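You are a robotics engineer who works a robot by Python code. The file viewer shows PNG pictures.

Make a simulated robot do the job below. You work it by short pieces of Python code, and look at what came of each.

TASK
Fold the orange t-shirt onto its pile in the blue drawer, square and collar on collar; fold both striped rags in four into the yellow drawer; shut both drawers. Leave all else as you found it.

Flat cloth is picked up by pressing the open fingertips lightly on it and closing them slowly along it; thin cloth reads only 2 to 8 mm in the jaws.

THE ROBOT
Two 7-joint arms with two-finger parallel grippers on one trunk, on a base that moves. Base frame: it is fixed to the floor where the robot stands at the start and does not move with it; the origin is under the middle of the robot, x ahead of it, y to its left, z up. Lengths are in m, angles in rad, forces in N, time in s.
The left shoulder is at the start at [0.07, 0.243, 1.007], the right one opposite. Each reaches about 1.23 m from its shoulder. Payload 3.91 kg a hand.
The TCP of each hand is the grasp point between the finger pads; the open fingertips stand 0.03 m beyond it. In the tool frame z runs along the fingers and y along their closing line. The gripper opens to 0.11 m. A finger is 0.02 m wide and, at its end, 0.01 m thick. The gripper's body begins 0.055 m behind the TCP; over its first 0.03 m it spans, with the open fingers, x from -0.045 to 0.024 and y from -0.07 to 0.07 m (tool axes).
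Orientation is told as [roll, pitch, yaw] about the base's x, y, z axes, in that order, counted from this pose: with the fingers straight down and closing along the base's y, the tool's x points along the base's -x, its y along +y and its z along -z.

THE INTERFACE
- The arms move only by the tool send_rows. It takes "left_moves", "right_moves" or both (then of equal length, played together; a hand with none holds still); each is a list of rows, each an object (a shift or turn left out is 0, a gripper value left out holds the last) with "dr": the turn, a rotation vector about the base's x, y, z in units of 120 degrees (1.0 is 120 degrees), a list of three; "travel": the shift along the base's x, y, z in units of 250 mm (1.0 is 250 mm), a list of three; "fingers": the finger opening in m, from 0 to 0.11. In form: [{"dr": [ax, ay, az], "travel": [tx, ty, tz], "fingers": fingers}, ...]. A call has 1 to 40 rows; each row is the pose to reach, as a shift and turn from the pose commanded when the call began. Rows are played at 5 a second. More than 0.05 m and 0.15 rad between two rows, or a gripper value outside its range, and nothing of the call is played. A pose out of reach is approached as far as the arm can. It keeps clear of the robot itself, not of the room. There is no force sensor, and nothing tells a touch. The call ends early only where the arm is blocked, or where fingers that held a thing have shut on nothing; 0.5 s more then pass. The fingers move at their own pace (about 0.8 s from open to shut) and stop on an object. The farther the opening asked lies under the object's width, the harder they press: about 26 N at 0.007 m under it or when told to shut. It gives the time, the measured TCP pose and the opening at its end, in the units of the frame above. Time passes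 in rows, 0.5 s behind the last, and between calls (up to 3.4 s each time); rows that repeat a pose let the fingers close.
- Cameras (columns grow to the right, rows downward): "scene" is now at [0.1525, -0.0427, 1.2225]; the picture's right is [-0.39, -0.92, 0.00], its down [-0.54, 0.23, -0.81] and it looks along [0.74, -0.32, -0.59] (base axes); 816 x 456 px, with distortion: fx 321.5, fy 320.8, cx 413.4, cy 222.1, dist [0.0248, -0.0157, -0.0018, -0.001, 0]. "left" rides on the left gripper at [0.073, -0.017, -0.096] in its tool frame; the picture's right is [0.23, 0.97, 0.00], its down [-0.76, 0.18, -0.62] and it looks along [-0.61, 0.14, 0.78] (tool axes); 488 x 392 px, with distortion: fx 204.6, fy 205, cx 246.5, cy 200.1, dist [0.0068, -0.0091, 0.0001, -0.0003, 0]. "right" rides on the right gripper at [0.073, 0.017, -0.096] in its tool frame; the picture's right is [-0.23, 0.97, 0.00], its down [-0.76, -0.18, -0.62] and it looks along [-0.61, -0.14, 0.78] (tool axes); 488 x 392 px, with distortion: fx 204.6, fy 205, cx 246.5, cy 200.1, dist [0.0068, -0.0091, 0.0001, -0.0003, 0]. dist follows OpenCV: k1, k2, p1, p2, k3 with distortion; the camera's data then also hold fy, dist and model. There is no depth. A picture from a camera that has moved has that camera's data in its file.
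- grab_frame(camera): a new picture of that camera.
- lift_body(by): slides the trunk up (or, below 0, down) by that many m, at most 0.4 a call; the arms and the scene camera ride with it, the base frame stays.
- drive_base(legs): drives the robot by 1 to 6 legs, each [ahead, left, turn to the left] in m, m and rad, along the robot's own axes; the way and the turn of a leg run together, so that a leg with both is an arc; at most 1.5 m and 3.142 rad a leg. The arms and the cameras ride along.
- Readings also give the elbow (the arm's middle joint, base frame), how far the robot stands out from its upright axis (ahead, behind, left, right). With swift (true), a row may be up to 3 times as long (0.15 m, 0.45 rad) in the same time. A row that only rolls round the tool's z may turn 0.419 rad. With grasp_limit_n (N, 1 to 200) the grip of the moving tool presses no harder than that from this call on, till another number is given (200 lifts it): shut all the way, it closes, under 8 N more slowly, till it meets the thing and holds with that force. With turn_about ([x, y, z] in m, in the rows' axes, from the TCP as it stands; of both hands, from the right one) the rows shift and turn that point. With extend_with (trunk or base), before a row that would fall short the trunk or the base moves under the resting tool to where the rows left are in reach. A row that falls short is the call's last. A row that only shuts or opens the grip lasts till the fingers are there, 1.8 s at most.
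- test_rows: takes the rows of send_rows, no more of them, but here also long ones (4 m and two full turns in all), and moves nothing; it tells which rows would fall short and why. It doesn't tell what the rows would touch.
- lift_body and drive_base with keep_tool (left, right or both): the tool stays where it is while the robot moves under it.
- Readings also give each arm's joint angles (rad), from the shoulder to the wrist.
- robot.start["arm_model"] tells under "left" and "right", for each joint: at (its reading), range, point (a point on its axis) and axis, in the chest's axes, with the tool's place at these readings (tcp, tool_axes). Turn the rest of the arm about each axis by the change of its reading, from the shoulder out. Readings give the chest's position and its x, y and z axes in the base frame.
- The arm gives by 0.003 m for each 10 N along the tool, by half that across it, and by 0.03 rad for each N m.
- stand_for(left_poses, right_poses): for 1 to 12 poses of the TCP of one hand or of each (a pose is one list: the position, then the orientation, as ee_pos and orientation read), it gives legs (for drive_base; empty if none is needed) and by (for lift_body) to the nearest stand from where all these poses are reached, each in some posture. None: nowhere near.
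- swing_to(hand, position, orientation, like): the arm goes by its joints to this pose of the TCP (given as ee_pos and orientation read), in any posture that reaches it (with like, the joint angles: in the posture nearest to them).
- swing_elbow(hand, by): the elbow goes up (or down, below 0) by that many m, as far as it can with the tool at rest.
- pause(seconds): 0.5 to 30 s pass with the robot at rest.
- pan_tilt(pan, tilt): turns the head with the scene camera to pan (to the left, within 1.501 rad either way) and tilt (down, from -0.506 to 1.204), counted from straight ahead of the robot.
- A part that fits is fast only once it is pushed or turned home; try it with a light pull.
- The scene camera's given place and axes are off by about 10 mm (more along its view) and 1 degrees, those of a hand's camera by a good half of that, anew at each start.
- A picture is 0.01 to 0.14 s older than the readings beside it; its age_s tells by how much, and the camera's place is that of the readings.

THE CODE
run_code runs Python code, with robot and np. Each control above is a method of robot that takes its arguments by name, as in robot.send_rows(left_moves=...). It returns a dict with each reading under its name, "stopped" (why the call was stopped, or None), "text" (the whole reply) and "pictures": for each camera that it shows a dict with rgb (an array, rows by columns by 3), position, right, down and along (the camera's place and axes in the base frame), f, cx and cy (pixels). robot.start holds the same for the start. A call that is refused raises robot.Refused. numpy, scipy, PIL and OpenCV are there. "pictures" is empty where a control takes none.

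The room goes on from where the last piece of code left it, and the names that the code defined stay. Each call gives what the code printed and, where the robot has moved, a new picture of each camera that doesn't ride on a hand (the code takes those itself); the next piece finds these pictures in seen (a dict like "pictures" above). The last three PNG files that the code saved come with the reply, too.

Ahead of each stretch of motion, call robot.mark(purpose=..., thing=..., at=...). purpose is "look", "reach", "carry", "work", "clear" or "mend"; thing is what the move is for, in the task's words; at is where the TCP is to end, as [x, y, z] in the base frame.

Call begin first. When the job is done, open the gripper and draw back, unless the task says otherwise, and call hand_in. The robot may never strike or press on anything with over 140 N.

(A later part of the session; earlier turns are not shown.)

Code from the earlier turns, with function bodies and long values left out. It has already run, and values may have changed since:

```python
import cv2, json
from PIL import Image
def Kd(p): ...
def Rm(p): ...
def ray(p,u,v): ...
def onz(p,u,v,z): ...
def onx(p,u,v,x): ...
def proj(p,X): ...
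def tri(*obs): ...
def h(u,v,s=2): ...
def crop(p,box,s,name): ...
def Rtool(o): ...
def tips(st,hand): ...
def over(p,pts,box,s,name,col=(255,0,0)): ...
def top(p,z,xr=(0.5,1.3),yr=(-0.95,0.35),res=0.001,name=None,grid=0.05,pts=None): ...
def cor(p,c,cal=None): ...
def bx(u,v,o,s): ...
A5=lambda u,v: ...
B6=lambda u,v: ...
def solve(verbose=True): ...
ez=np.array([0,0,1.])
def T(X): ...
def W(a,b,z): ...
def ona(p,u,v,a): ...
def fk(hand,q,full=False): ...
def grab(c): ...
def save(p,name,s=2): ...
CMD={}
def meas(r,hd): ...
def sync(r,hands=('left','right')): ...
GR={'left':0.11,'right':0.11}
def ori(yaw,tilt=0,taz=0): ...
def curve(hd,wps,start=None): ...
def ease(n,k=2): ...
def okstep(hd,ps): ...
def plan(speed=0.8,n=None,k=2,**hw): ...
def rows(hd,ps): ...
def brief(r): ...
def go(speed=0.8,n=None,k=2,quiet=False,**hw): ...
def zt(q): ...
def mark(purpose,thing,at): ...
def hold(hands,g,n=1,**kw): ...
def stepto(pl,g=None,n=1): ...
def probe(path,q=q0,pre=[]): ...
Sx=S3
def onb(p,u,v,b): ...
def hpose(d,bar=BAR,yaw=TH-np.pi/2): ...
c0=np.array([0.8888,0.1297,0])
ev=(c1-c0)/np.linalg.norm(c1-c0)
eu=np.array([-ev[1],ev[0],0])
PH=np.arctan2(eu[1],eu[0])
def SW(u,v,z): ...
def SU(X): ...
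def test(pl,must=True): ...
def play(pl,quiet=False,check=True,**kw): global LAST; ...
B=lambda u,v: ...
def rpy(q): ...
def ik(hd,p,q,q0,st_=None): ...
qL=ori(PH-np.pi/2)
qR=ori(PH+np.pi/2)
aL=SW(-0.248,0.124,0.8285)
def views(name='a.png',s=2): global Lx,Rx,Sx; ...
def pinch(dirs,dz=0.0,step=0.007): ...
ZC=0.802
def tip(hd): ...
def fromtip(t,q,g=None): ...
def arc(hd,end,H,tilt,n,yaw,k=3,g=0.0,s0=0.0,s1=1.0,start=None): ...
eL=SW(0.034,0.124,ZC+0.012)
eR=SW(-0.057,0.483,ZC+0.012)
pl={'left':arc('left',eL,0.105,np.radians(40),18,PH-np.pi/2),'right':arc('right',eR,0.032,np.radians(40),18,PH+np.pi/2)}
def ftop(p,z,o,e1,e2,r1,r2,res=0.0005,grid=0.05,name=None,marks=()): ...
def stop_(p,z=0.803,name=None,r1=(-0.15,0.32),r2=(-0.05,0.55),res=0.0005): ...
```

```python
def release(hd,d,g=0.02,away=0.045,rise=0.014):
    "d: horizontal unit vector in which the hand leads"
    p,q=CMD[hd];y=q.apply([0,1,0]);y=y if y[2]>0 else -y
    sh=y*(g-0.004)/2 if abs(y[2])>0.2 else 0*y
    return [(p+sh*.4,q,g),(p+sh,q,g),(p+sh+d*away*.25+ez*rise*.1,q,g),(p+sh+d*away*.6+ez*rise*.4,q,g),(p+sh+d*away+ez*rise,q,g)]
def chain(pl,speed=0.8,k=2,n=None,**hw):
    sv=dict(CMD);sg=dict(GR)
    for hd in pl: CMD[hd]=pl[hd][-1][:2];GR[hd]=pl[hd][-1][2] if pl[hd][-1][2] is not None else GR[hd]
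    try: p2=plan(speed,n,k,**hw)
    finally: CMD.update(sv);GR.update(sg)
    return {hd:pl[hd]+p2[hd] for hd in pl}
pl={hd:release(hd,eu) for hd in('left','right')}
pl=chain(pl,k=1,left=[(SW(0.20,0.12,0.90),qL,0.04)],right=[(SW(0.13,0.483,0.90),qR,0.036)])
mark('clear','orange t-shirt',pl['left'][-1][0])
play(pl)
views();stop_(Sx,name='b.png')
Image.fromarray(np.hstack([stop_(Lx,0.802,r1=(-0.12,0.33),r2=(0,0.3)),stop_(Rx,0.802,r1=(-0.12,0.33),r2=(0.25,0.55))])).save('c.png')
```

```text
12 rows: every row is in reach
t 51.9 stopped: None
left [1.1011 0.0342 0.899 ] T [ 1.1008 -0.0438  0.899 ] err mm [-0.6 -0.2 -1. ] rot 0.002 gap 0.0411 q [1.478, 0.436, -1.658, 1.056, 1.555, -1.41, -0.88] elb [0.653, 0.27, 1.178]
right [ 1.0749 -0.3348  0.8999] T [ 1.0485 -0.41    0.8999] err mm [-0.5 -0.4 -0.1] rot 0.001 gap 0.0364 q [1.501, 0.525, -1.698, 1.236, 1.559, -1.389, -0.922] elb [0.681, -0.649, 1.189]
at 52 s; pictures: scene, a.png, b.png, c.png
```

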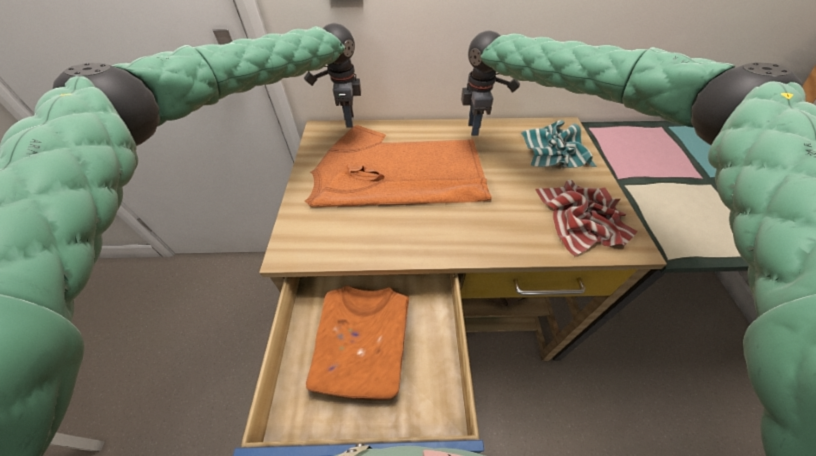

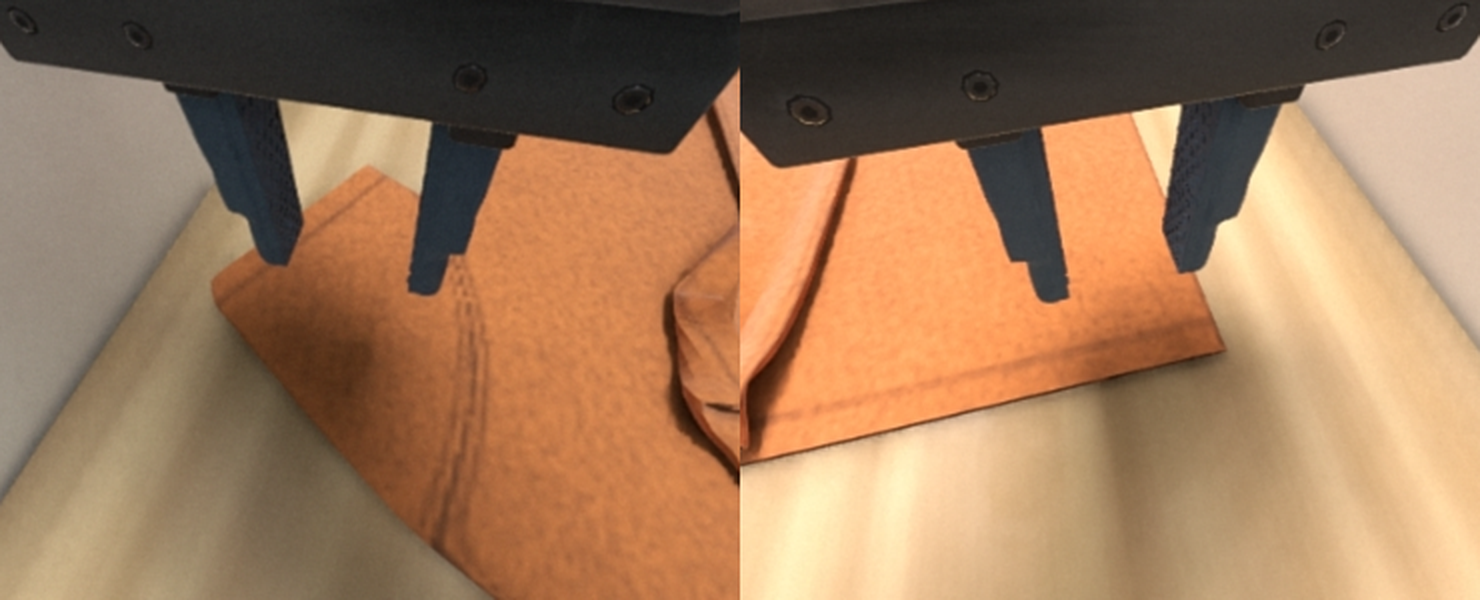

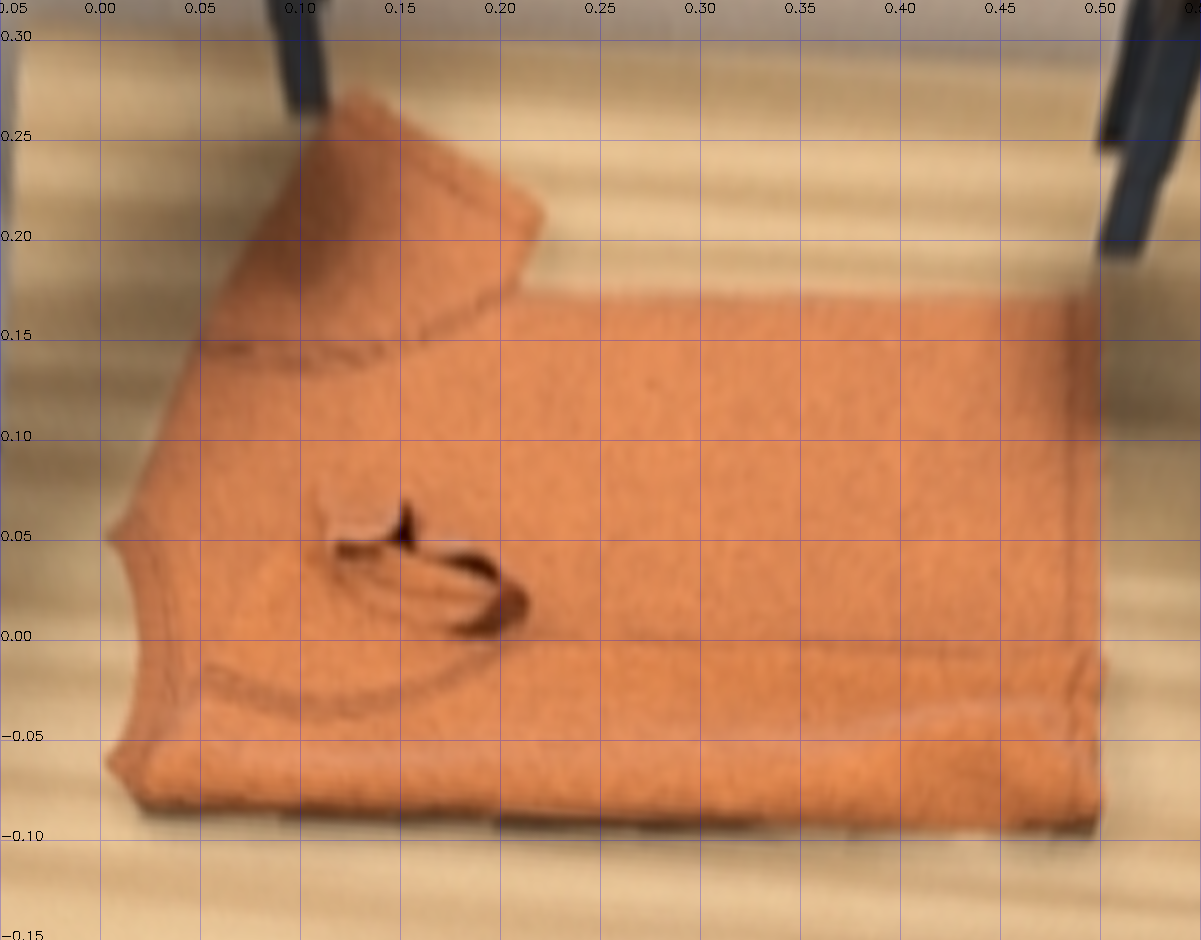

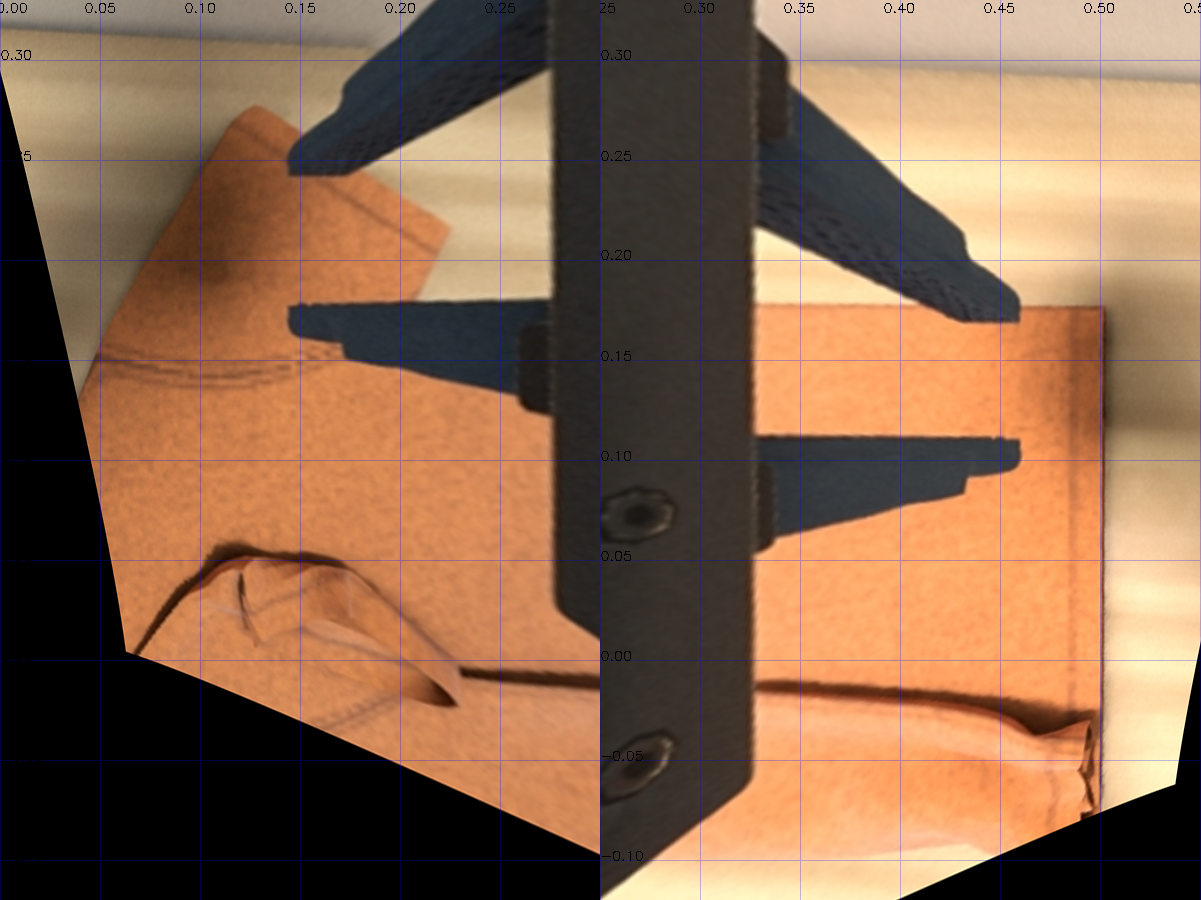

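```python
gL,gR=0.036,0.036
aL=SW(0.236,0.121,0.8297);aR=SW(0.152,0.484,0.8297);print(T(aL))
mark('reach','orange t-shirt',aL)
pl=plan(speed=0.5,k=2,left=[(aL+[-.004,0,0.035],qL,gL),(aL+[0,0,0.012],qL,gL)],right=[(aR+[0,0,0.035],qR,gR),(aR+[0,0,0.012],qR,gR)])
for dz in (0.005,0.0): pl['left'].append((aL+[0,0,dz],qL,gL));pl['right'].append((aR+[0,0,dz],qR,gR))
r=play(pl)
views()
```

```text
[ 1.1373 -0.0429  0.8297]
7 rows: every row is in reach
t 53.7 stopped: None
left [1.1374 0.0375 0.8323] T [ 1.1372 -0.0431  0.8323] err mm [-0.1 -0.2  2.6] rot 0.003 gap 0.0354 q [1.401, 0.328, -1.644, 0.815, 1.538, -1.356, -1.007] elb [0.668, 0.215, 1.137]
right [ 1.0968 -0.3335  0.8319] T [ 1.0704 -0.4103  0.8319] err mm [-0.6 -0.8  2.2] rot 0.001 gap 0.036 q [1.431, 0.461, -1.712, 1.096, 1.545, -1.325, -0.99] elb [0.69, -0.617, 1.153]
at 54 s; pictures: scene, a.png
```

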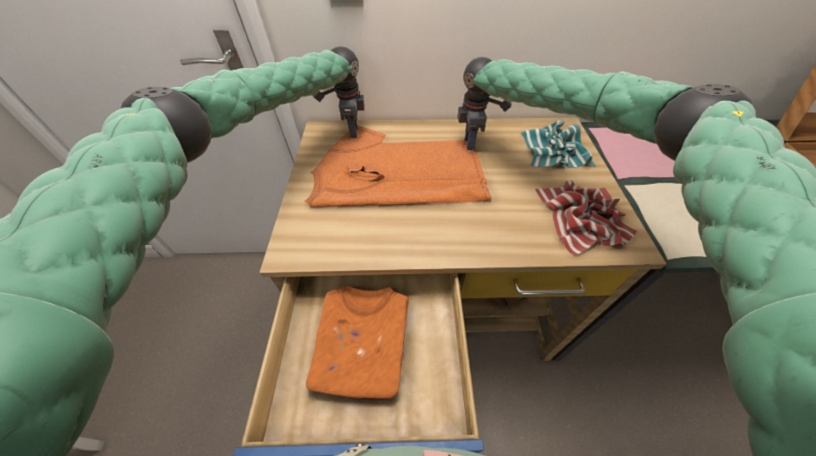

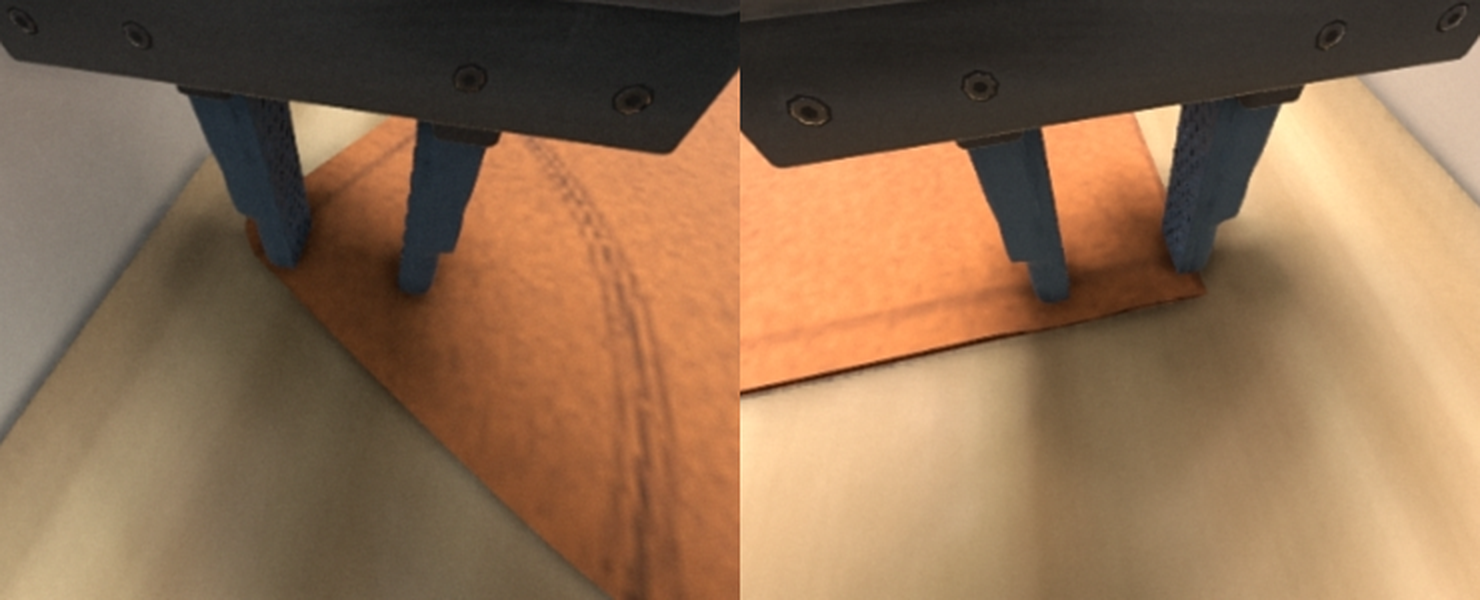

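```python
eL=SW(-0.008,0.121,ZC+0.024);eR=SW(0.056,0.484,ZC+0.012)
mark('work','orange t-shirt',eL+[-.02,0,.023])
r=pinch({'left':-eu,'right':-eu})
assert r['left_finger_gap']>0.002 and r['right_finger_gap']>0.002
pl={'left':arc('left',eL,0.095,np.radians(42),18,PH-np.pi/2),'right':arc('right',eR,0.032,np.radians(42),18,PH+np.pi/2)}
play(pl)
views();stop_(Sx,name='b.png')
Image.fromarray(np.hstack([stop_(Lx,0.805,r1=(-0.15,0.15),r2=(0,0.3)),stop_(Rx,0.805,r1=(-0.15,0.15),r2=(0.25,0.55))])).save('c.png')
```

```text
6 rows: every row is in reach
t 55.3 stopped: None
left [1.1224 0.0356 0.8324] T [ 1.1221 -0.0439  0.8324] err mm [ 0.3 -0.2  2.7] rot 0.008 gap 0.0037 q [1.412, 0.367, -1.669, 0.902, 1.545, -1.34, -0.96] elb [0.662, 0.235, 1.141]
right [ 1.0822 -0.3345  0.832 ] T [ 1.0558 -0.4102  0.832 ] err mm [0.2 0.1 2.3] rot 0.002 gap 0.0044 q [1.431, 0.487, -1.712, 1.154, 1.534, -1.325, -0.96] elb [0.685, -0.63, 1.153]
18 rows: every row is in reach
t 59.3 stopped: None
left [0.8749 0.0065 0.8478] T [ 0.8732 -0.0554  0.8478] err mm [-0.4  0.3 -0.5] rot 0.005 gap 0.0034 q [1.393, 0.785, -1.824, 1.998, 0.504, -1.204, 0.035] elb [0.541, 0.426, 1.146]
right [ 0.9816 -0.3476  0.8361] T [ 0.9545 -0.4162  0.8361] err mm [-0.5 -1.  -0.2] rot 0.004 gap 0.0041 q [1.377, 0.785, -1.777, 1.794, 0.595, -0.96, -0.232] elb [0.601, -0.771, 1.141]
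at 59 s; pictures: scene, a.png, b.png, c.png
```

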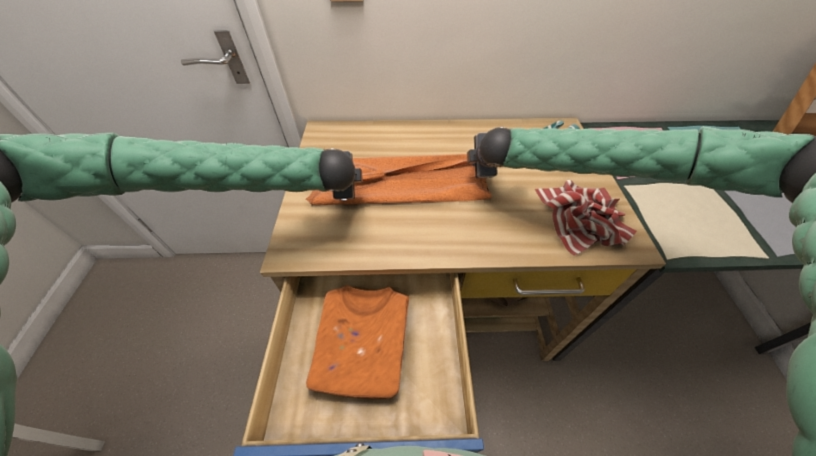

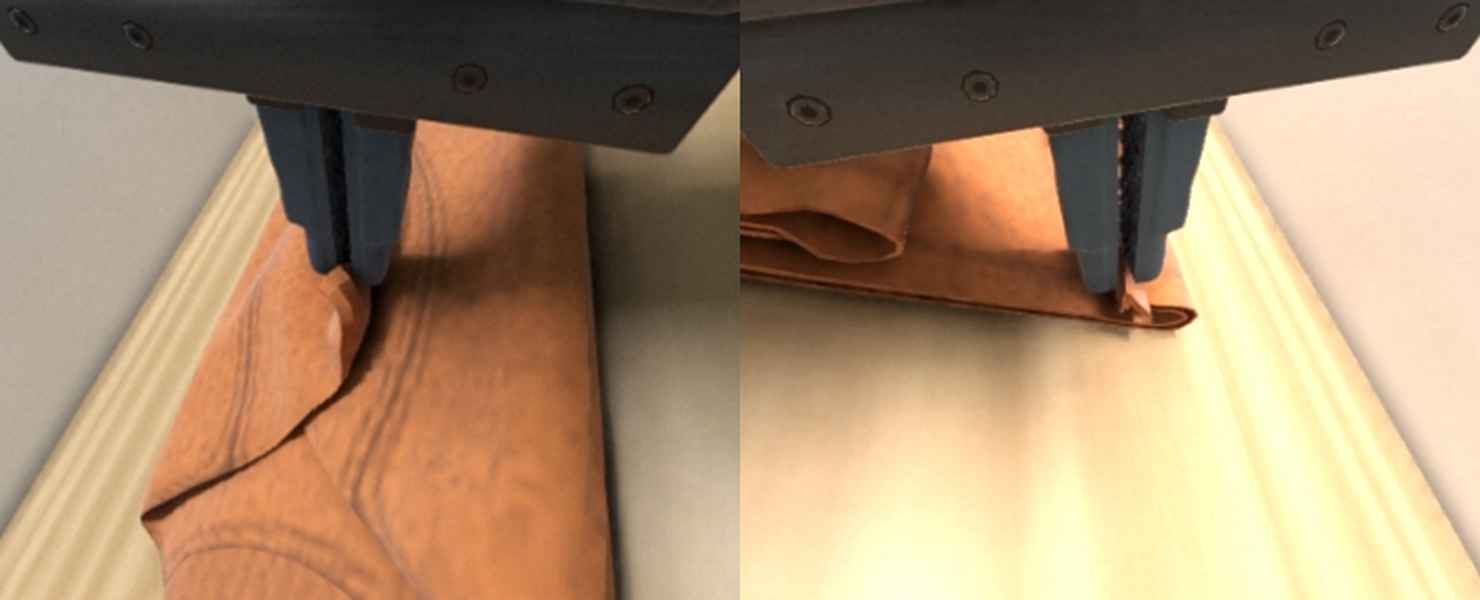

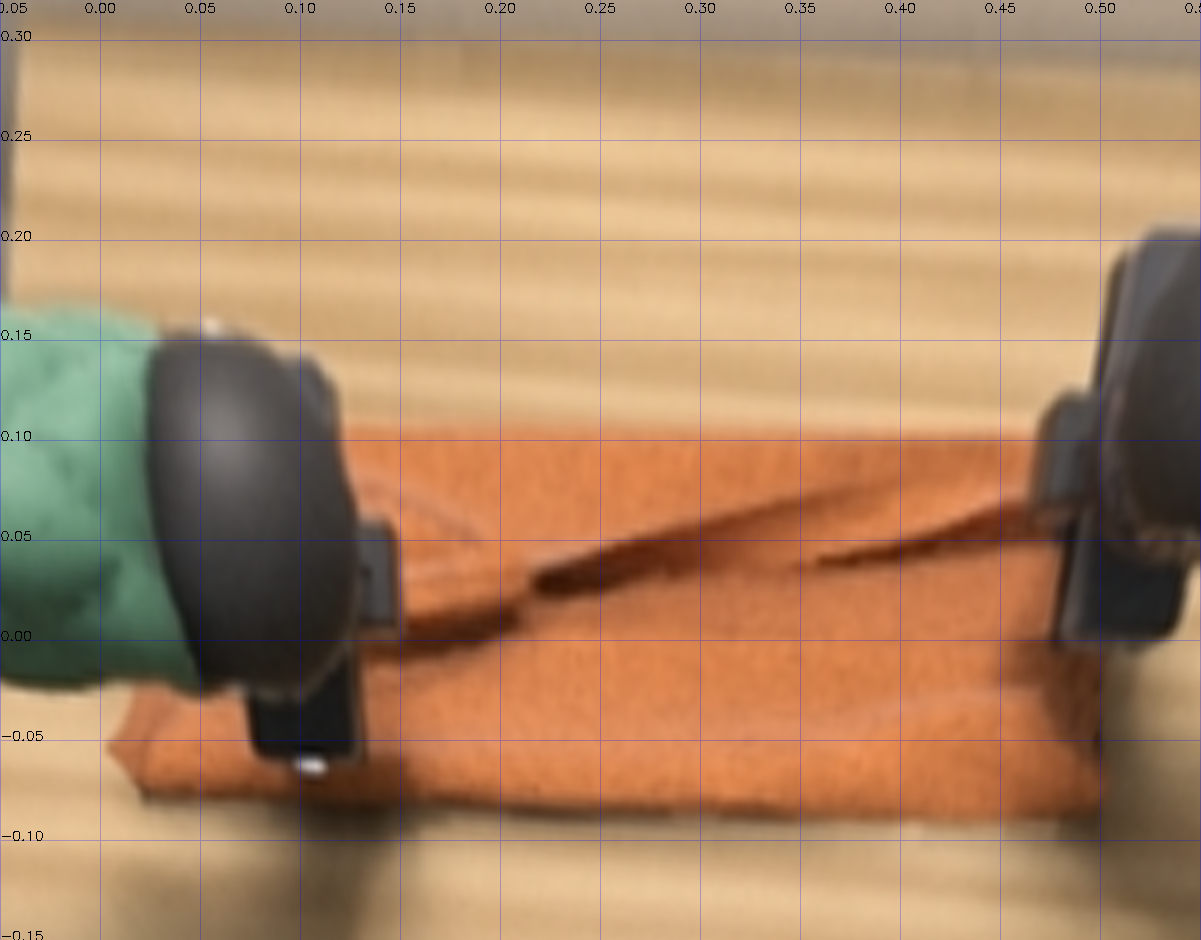

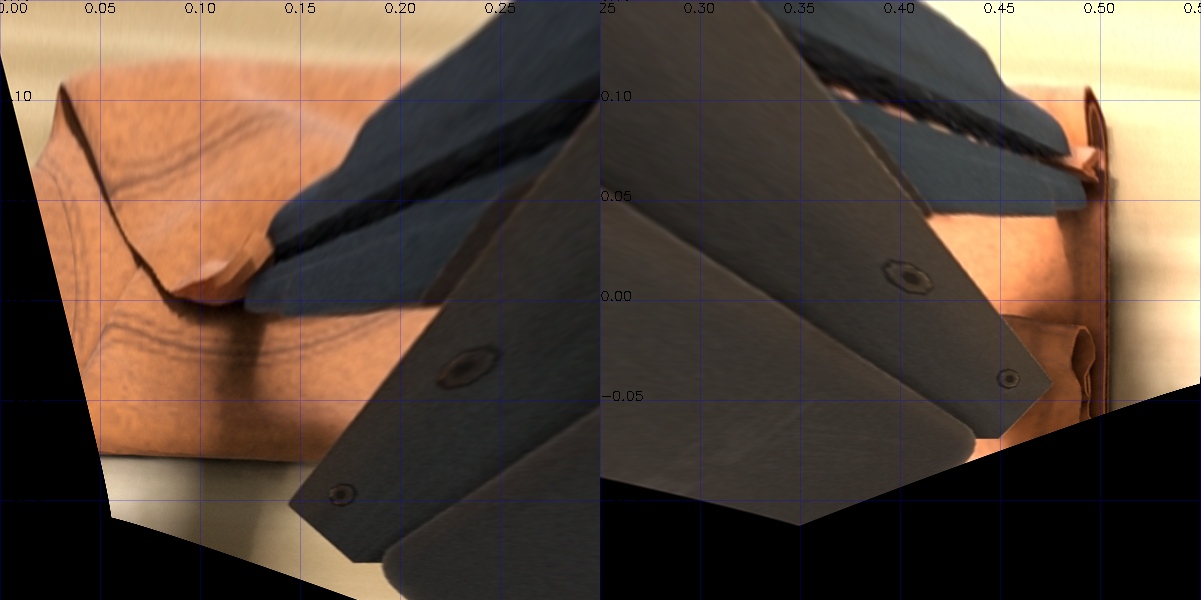

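```python
yL,yR=PH-np.pi,PH
qL=ori(yL);qR=ori(yR)
pl={hd:release(hd,-eu) for hd in('left','right')}
pl=chain(pl,k=2,left=[(SW(-0.03,0.16,0.92),ori(PH-1.9,0.35,PH),0.04),(SW(0.075,0.36,0.93),ori(PH-2.8),0.04),(SW(0.083,0.474,0.90),qL,0.04)],
   right=[(SW(-0.07,0.485,0.90),ori(PH+1.1,0.3,PH),0.04),(SW(-0.08,0.474,0.90),qR,0.04)])
mark('reach','orange t-shirt',SW(0.083,0.474,0.833))
play(pl)
views();stop_(Sx,name='b.png',r1=(-0.15,0.2))
Image.fromarray(np.hstack([stop_(Lx,0.805,r1=(-0.15,0.15),r2=(0.25,0.55)),stop_(Rx,0.805,r1=(-0.15,0.15),r2=(0.25,0.55))])).save('c.png')
```

```text
23 rows: every row is in reach
t 65.2 stopped: None
left [ 1.0272 -0.3311  0.8993] T [ 1.0012 -0.403   0.8993] err mm [-0.5 -0.1 -0.7] rot 0.003 gap 0.0384 q [1.517, 0.019, -1.756, 1.025, 1.618, -1.375, -2.065] elb [0.7009, 0.051, 1.192]
right [ 0.8652 -0.3507  0.9003] T [ 0.8382 -0.411   0.9003] err mm [-0.6 -0.2  0.3] rot 0.004 gap 0.0401 q [1.384, 0.799, -1.573, 1.85, 1.4, -1.477, 0.991] elb [0.599, -0.776, 1.153]
at 65 s; pictures: scene, a.png, b.png, c.png
```

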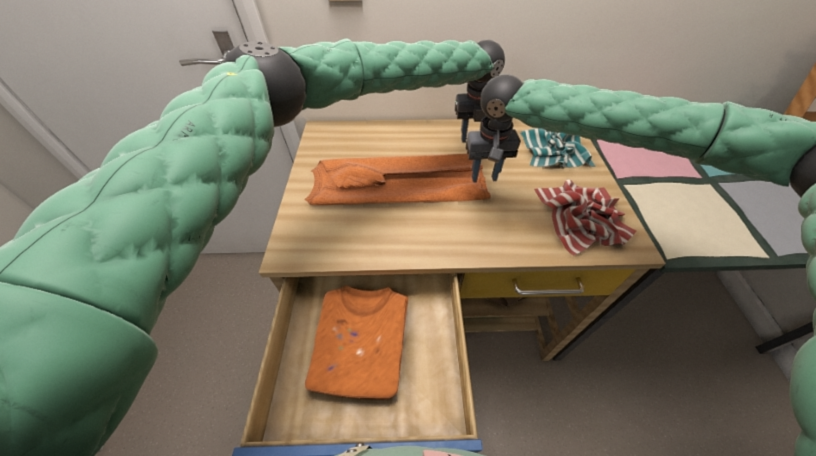

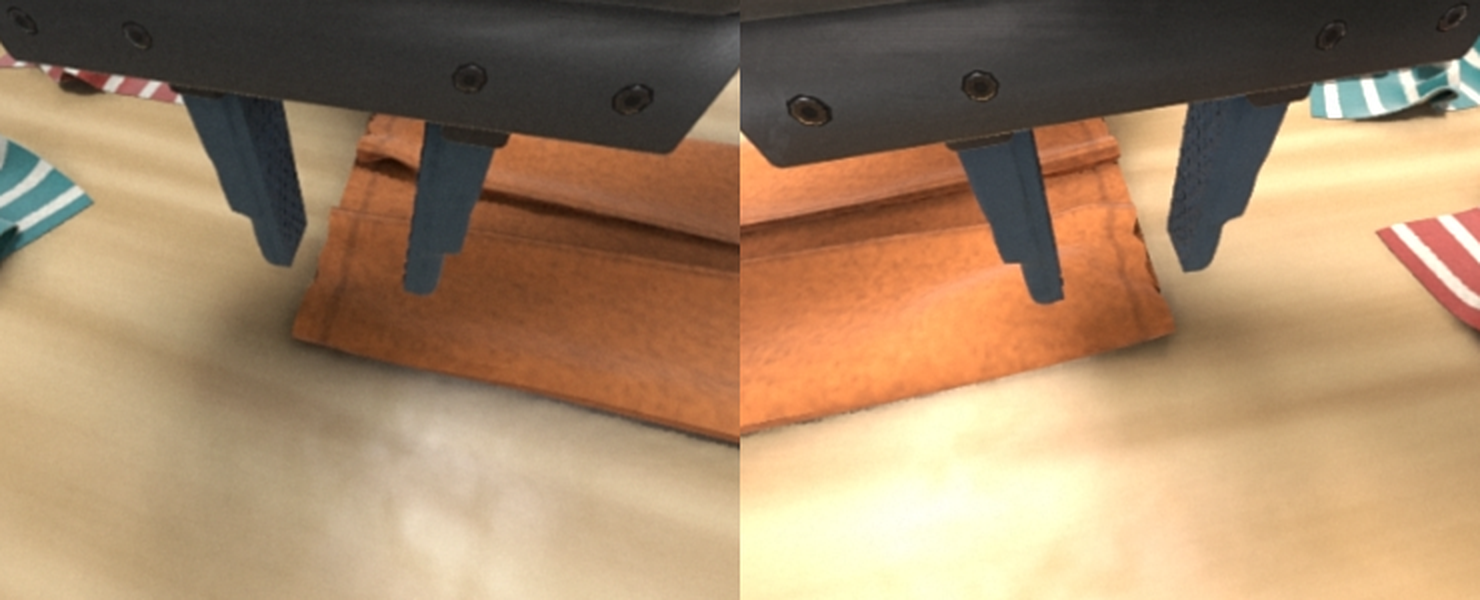

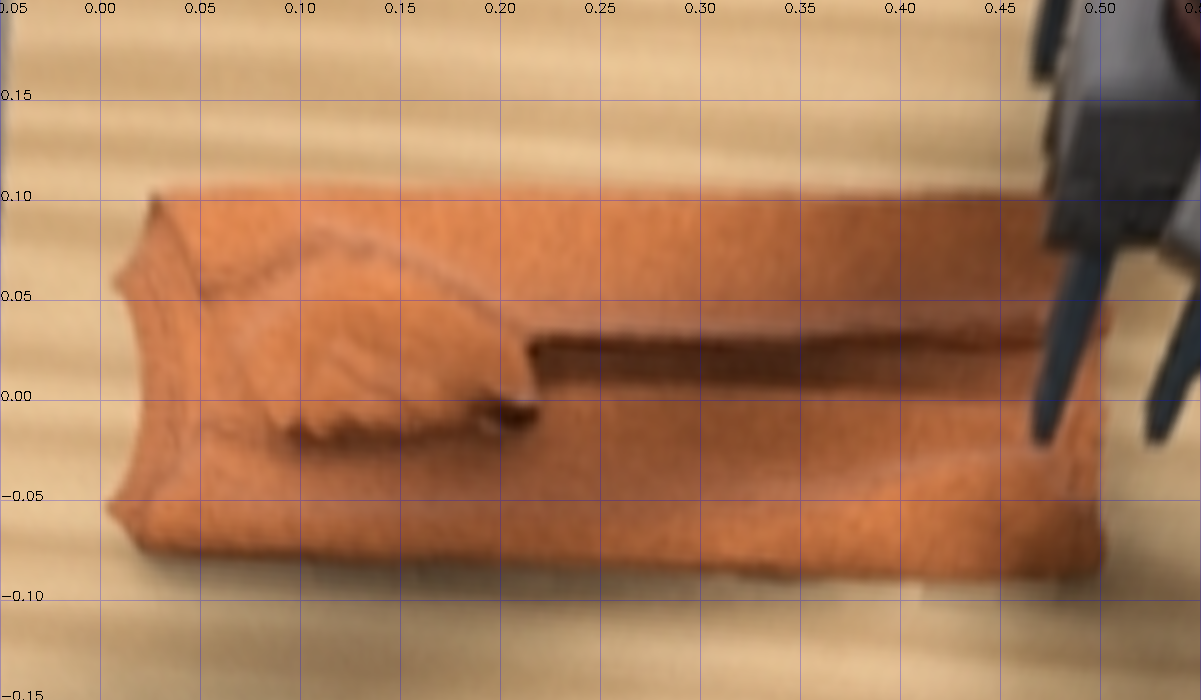

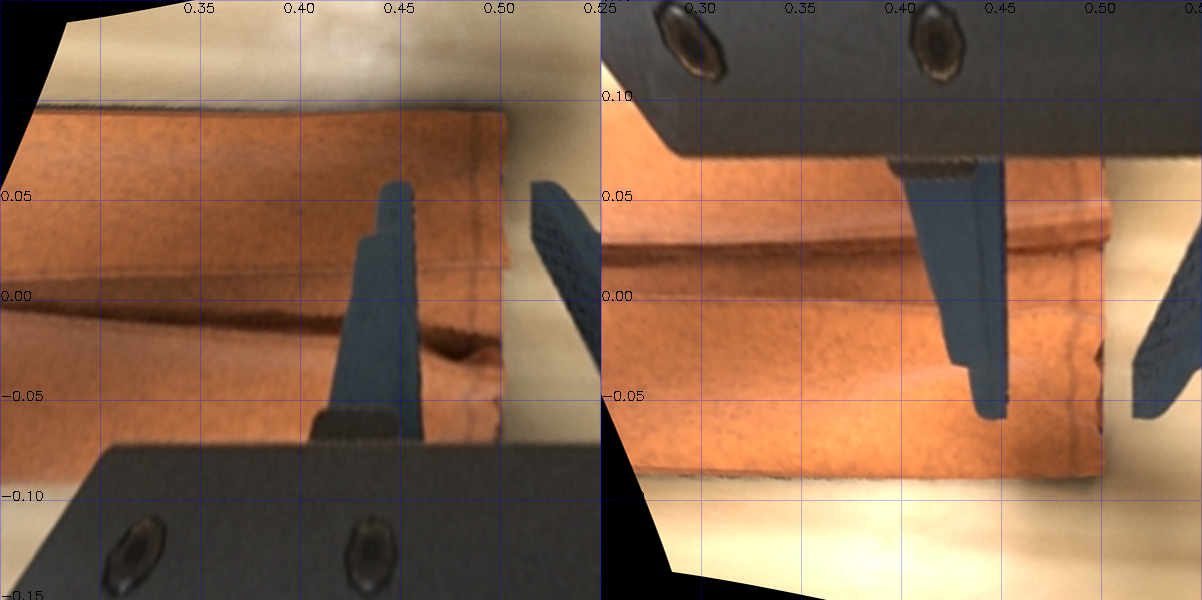

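```python
def descend(tg,top=0.012,speed=0.5,**kw):
    "tg: hand -> (pos,q,g)"
    pl=plan(speed=speed,k=2,**{hd:kw.get(hd,[])+[(t[0]-zt(t[1])*top,t[1],t[2])] for hd,t in tg.items()})
    for dz in (top*.42,0.0):
        for hd,t in tg.items(): pl[hd].append((t[0]-zt(t[1])*dz,t[1],t[2]))
    return play(pl)
aL=SW(0.080,0.474,0.8318);aR=SW(-0.073,0.474,0.8318)
mark('reach','orange t-shirt',aL)
r=descend({'left':(aL,qL,0.04),'right':(aR,qR,0.04)})
views('a.png')
ez_=[meas(r,hd)[0][2]-CMD[hd][0][2] for hd in('left','right')];print(ez_)
if min(ez_)>0.0012:
    mark('work','orange t-shirt',aL-ev*0.018)
    r=pinch({'left':-ev,'right':-ev});views('b.png')
```

```text
7 rows: every row is in reach
t 67.1 stopped: None
left [ 1.0244 -0.3308  0.8344] T [ 0.9984 -0.4025  0.8344] err mm [-0.3  0.6  2.6] rot 0.005 gap 0.0384 q [1.452, 0.0, -1.787, 0.979, 1.588, -1.314, -2.08] elb [0.697, 0.041, 1.156]
right [ 0.8722 -0.3498  0.8339] T [ 0.8453 -0.4106  0.8339] err mm [-0.6 -0.2  2.1] rot 0.003 gap 0.0401 q [1.323, 0.773, -1.611, 1.789, 1.34, -1.4, 0.972] elb [0.602, -0.765, 1.125]
[np.float64(0.0026000000000000467), np.float64(0.0020999999999999908)]
6 rows: every row is in reach
t 68.7 stopped: None
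left [ 1.0226 -0.315   0.8345] T [ 0.9977 -0.3866  0.8345] err mm [-0.  -1.   2.7] rot 0.006 gap 0.0048 q [1.454, 0.033, -1.782, 1.014, 1.583, -1.316, -2.08] elb [0.697, 0.058, 1.156]
right [ 0.8706 -0.3336  0.8339] T [ 0.8448 -0.3944  0.8339] err mm [-0.1 -1.4  2.1] rot 0.007 gap 0.0044 q [1.319, 0.752, -1.606, 1.789, 1.333, -1.401, 0.993] elb [0.608, -0.756, 1.121]
at 69 s; pictures: scene, a.png, b.png
```

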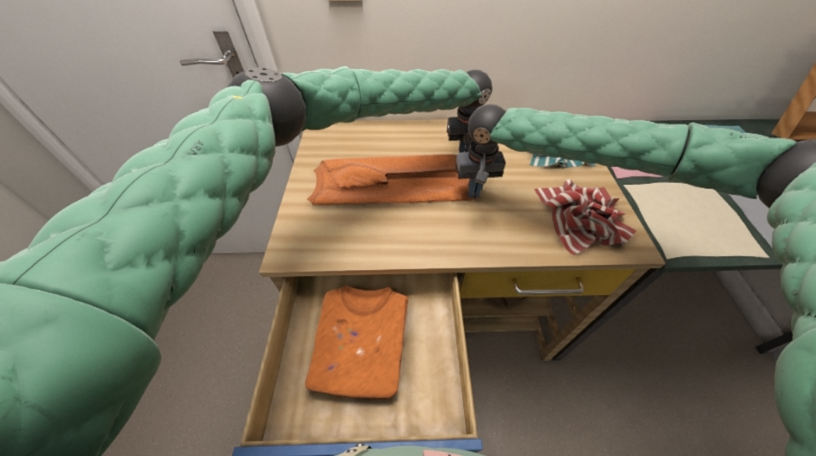

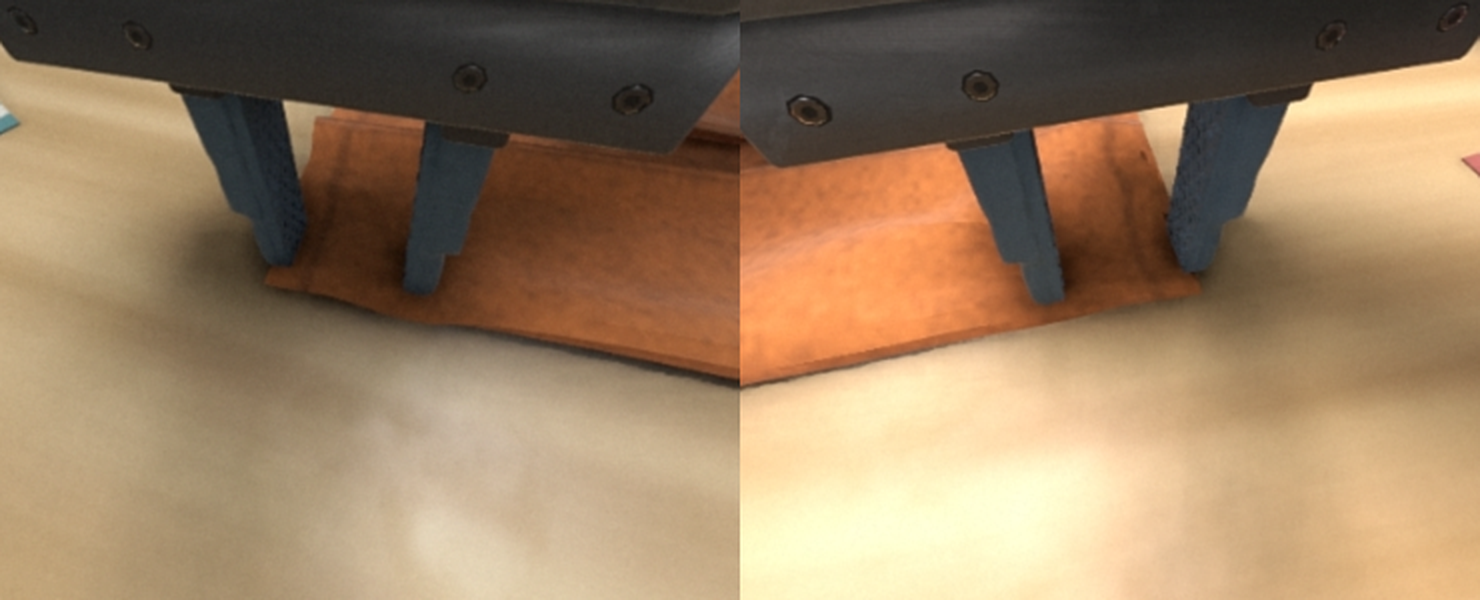

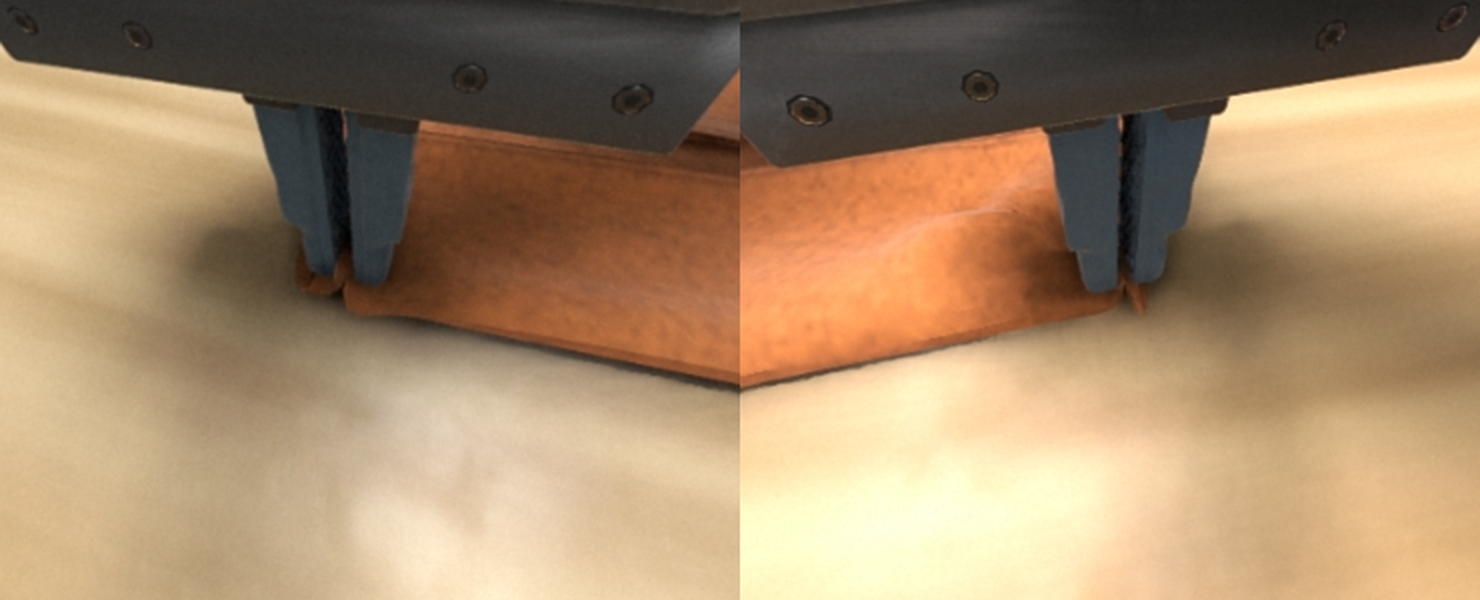

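```python
eL=SW(0.082,0.060,ZC+0.022);eR=SW(-0.071,0.060,ZC+0.022)
tL0,tR0=tip('left'),tip('right')
mark('work','orange t-shirt',eL+[0,.02,.023])
pl={'left':arc('left',eL,0.155,np.radians(40),19,yL,s1=0.85),'right':arc('right',eR,0.155,np.radians(40),19,yR,s1=0.85)}
play(pl)
views();crop(Sx,(270,90,560,290),5,'b.png');stop_(Sx,name='c.png',r1=(-0.15,0.2));
```

```text
19 rows: every row is in reach
t 73.9 stopped: None
left [0.9777 0.0753 0.9171] T [0.9806 0.0059 0.9171] err mm [-0.2 -0.2 -0.6] rot 0.006 gap 0.0048 q [1.333, 0.815, -1.477, 1.485, 1.906, -1.093, -2.543] elb [0.528, 0.437, 1.136]
right [0.8255 0.057  0.9179] T [ 0.8275 -0.0016  0.9179] err mm [-0.5 -0.3  0.2] rot 0.004 gap 0.0034 q [1.66, -0.138, -1.97, 1.319, 1.621, -1.785, 1.346] elb [0.709, -0.3, 1.259]
at 74 s; pictures: scene, a.png, b.png, c.png
```

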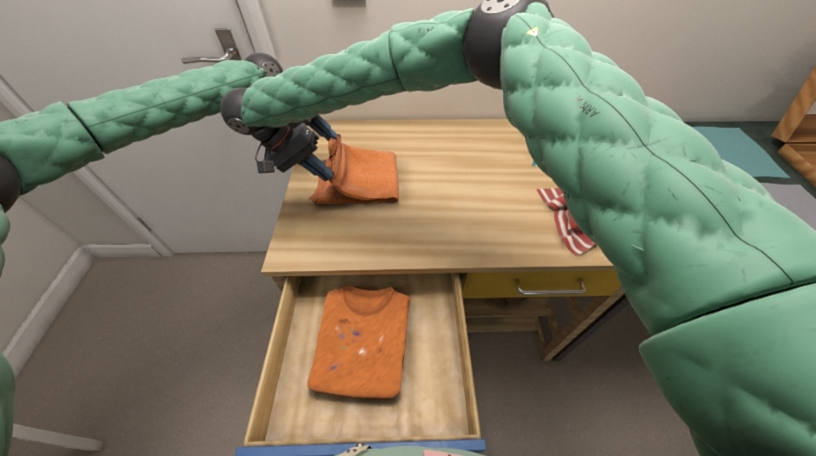

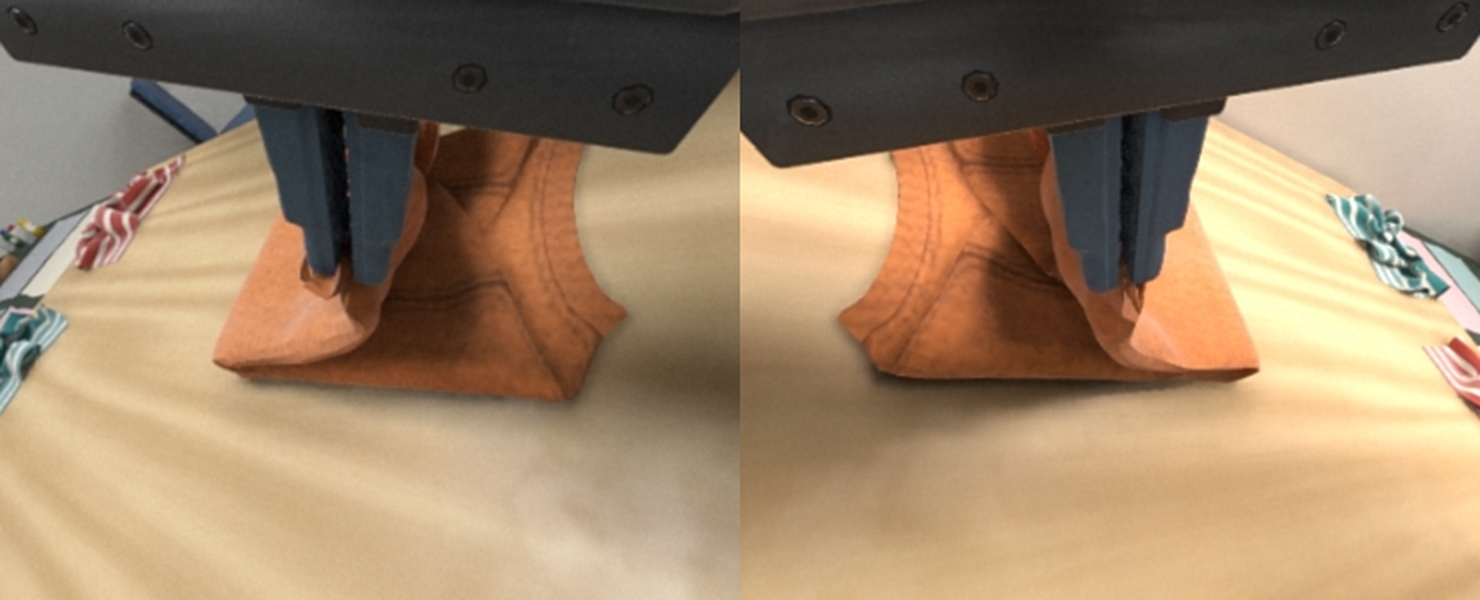

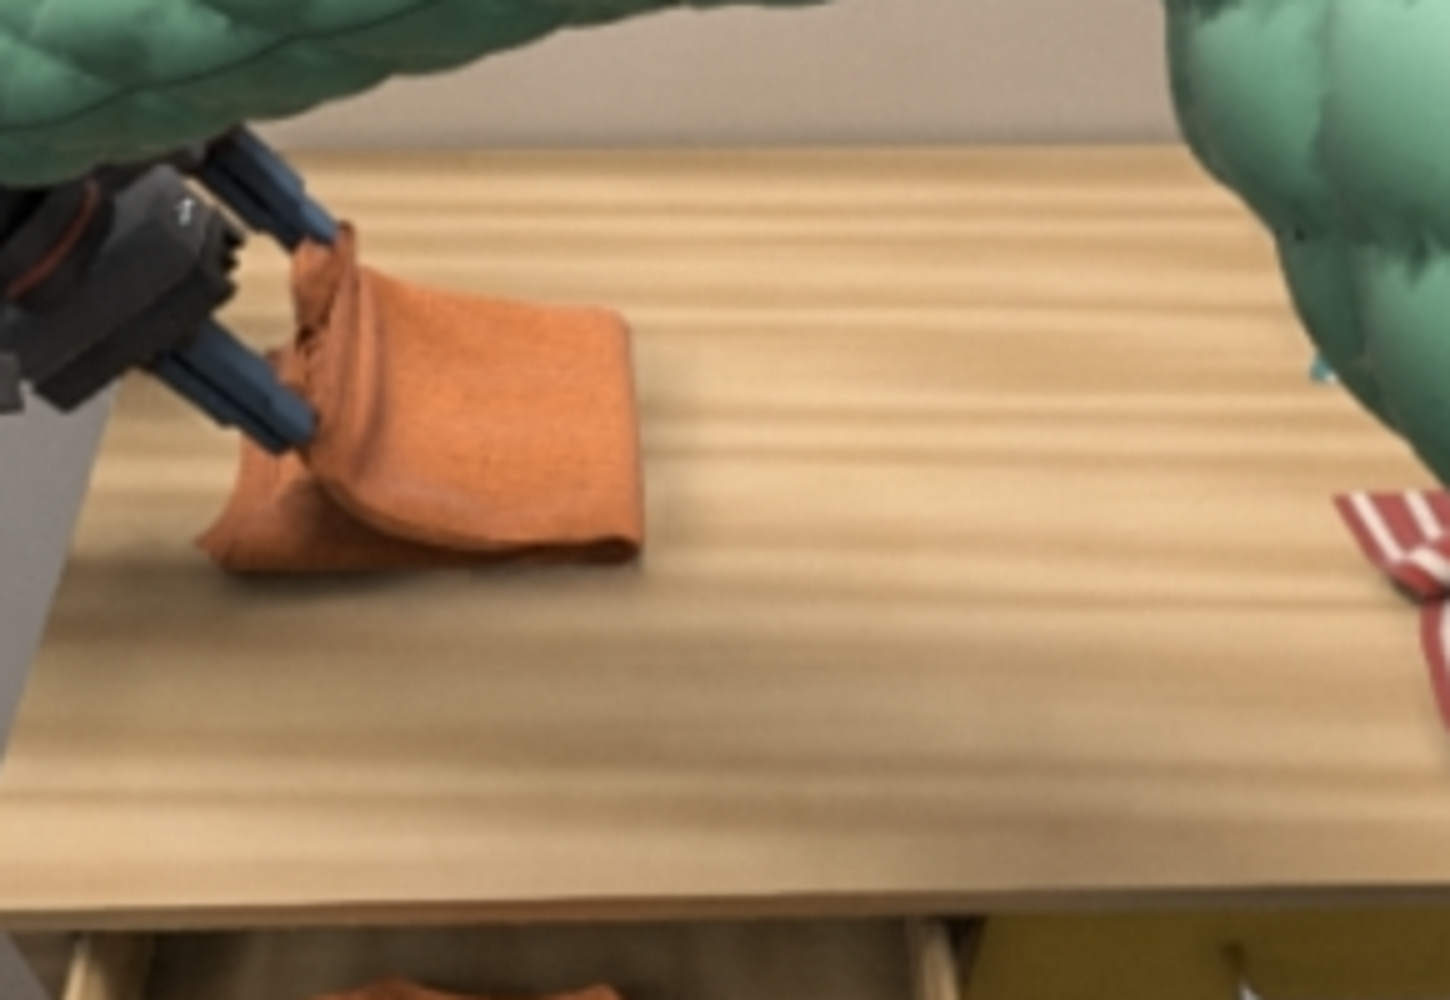

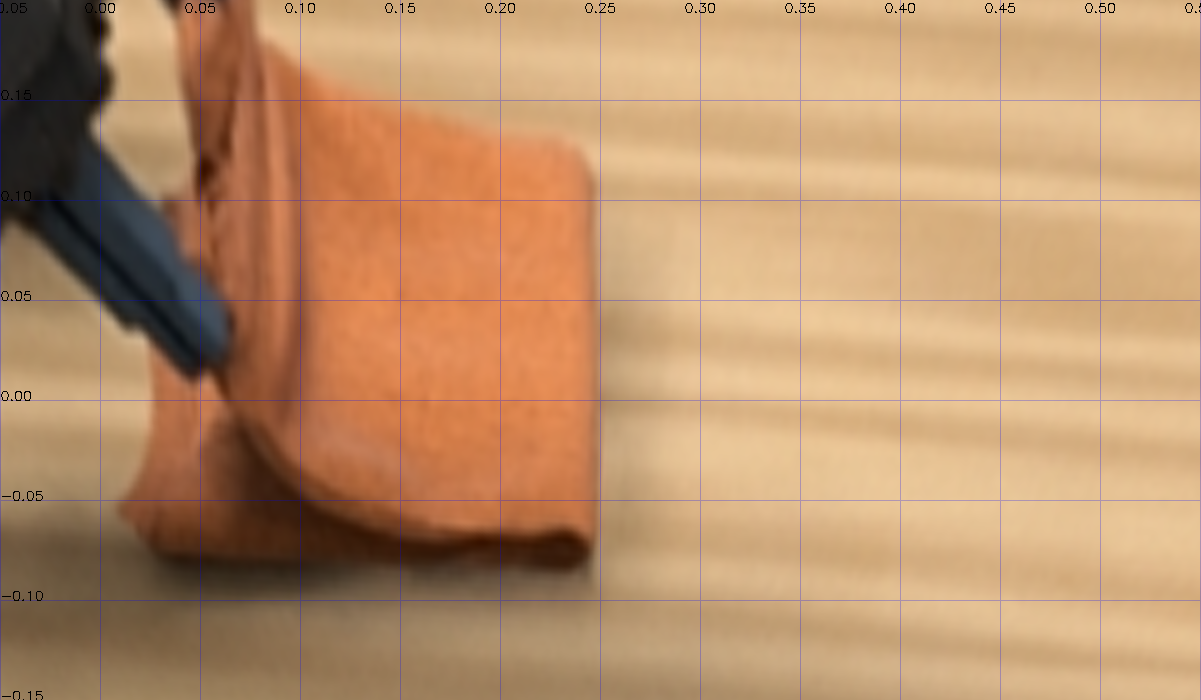

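```python
eL=SW(0.082,0.057,ZC+0.022);eR=SW(-0.071,0.057,ZC+0.022)
pl={'left':arc('left',eL,0.155,np.radians(40),5,yL,s0=0.85,start=tL0,k=1),'right':arc('right',eR,0.155,np.radians(40),5,yR,s0=0.85,start=tR0,k=1)}
play(pl);views('a.png')
pl={hd:release(hd,-ev,g=0.022,away=0.05) for hd in('left','right')}
pl=chain(pl,k=2,left=[(SW(0.082,-0.01,0.925),ori(yL,0.5,PH-np.pi/2),0.05),(SW(0.082,0.10,0.95),ori(yL,0.2,PH-np.pi/2),0.05),(SW(0.08,0.215,0.92),qL,0.05)],
 right=[(SW(-0.071,-0.01,0.925),ori(yR,0.5,PH-np.pi/2),0.05),(SW(-0.071,0.10,0.95),ori(yR,0.2,PH-np.pi/2),0.05),(SW(-0.07,0.215,0.92),qR,0.05)])
mark('reach','orange t-shirt',SW(0.08,0.215,0.84))
play(pl)
views('b.png')
Image.fromarray(np.hstack([stop_(c,0.815,r1=(-0.15,0.15),r2=(-0.04,0.3),res=0.0007) for c in (Sx,Lx,Rx)])).save('c.png')
```

```text
5 rows: every row is in reach
t 78.8 stopped: None
left [0.9745 0.1019 0.8469] T [0.9793 0.0327 0.8469] err mm [-0.3 -0.1 -0.1] rot 0.005 gap 0.0048 q [1.223, 0.827, -1.45, 1.417, 1.99, -1.025, -2.714] elb [0.512, 0.441, 1.096]
right [0.8227 0.0832 0.8477] T [0.8265 0.0248 0.8477] err mm [-0.2 -0.6  0.7] rot 0.005 gap 0.0034 q [1.571, -0.244, -2.051, 1.166, 1.592, -1.799, 1.319] elb [0.692, -0.246, 1.209]
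15 rows: every row is in reach
t 82.3 stopped: None
left [ 0.9938 -0.0747  0.9197] T [ 0.986  -0.1448  0.9197] err mm [-0.  -0.5 -0.3] rot 0.003 gap 0.0496 q [1.531, 0.473, -1.71, 1.422, 1.55, -1.4, -2.117] elb [0.646, 0.288, 1.202]
right [ 0.8442 -0.0927  0.9199] T [ 0.8355 -0.1522  0.9199] err mm [-0.7 -0.6 -0.1] rot 0.001 gap 0.0507 q [1.597, 0.363, -1.806, 1.712, 1.552, -1.342, 1.279] elb [0.71, -0.566, 1.232]
at 82 s; pictures: scene, a.png, b.png, c.png
```

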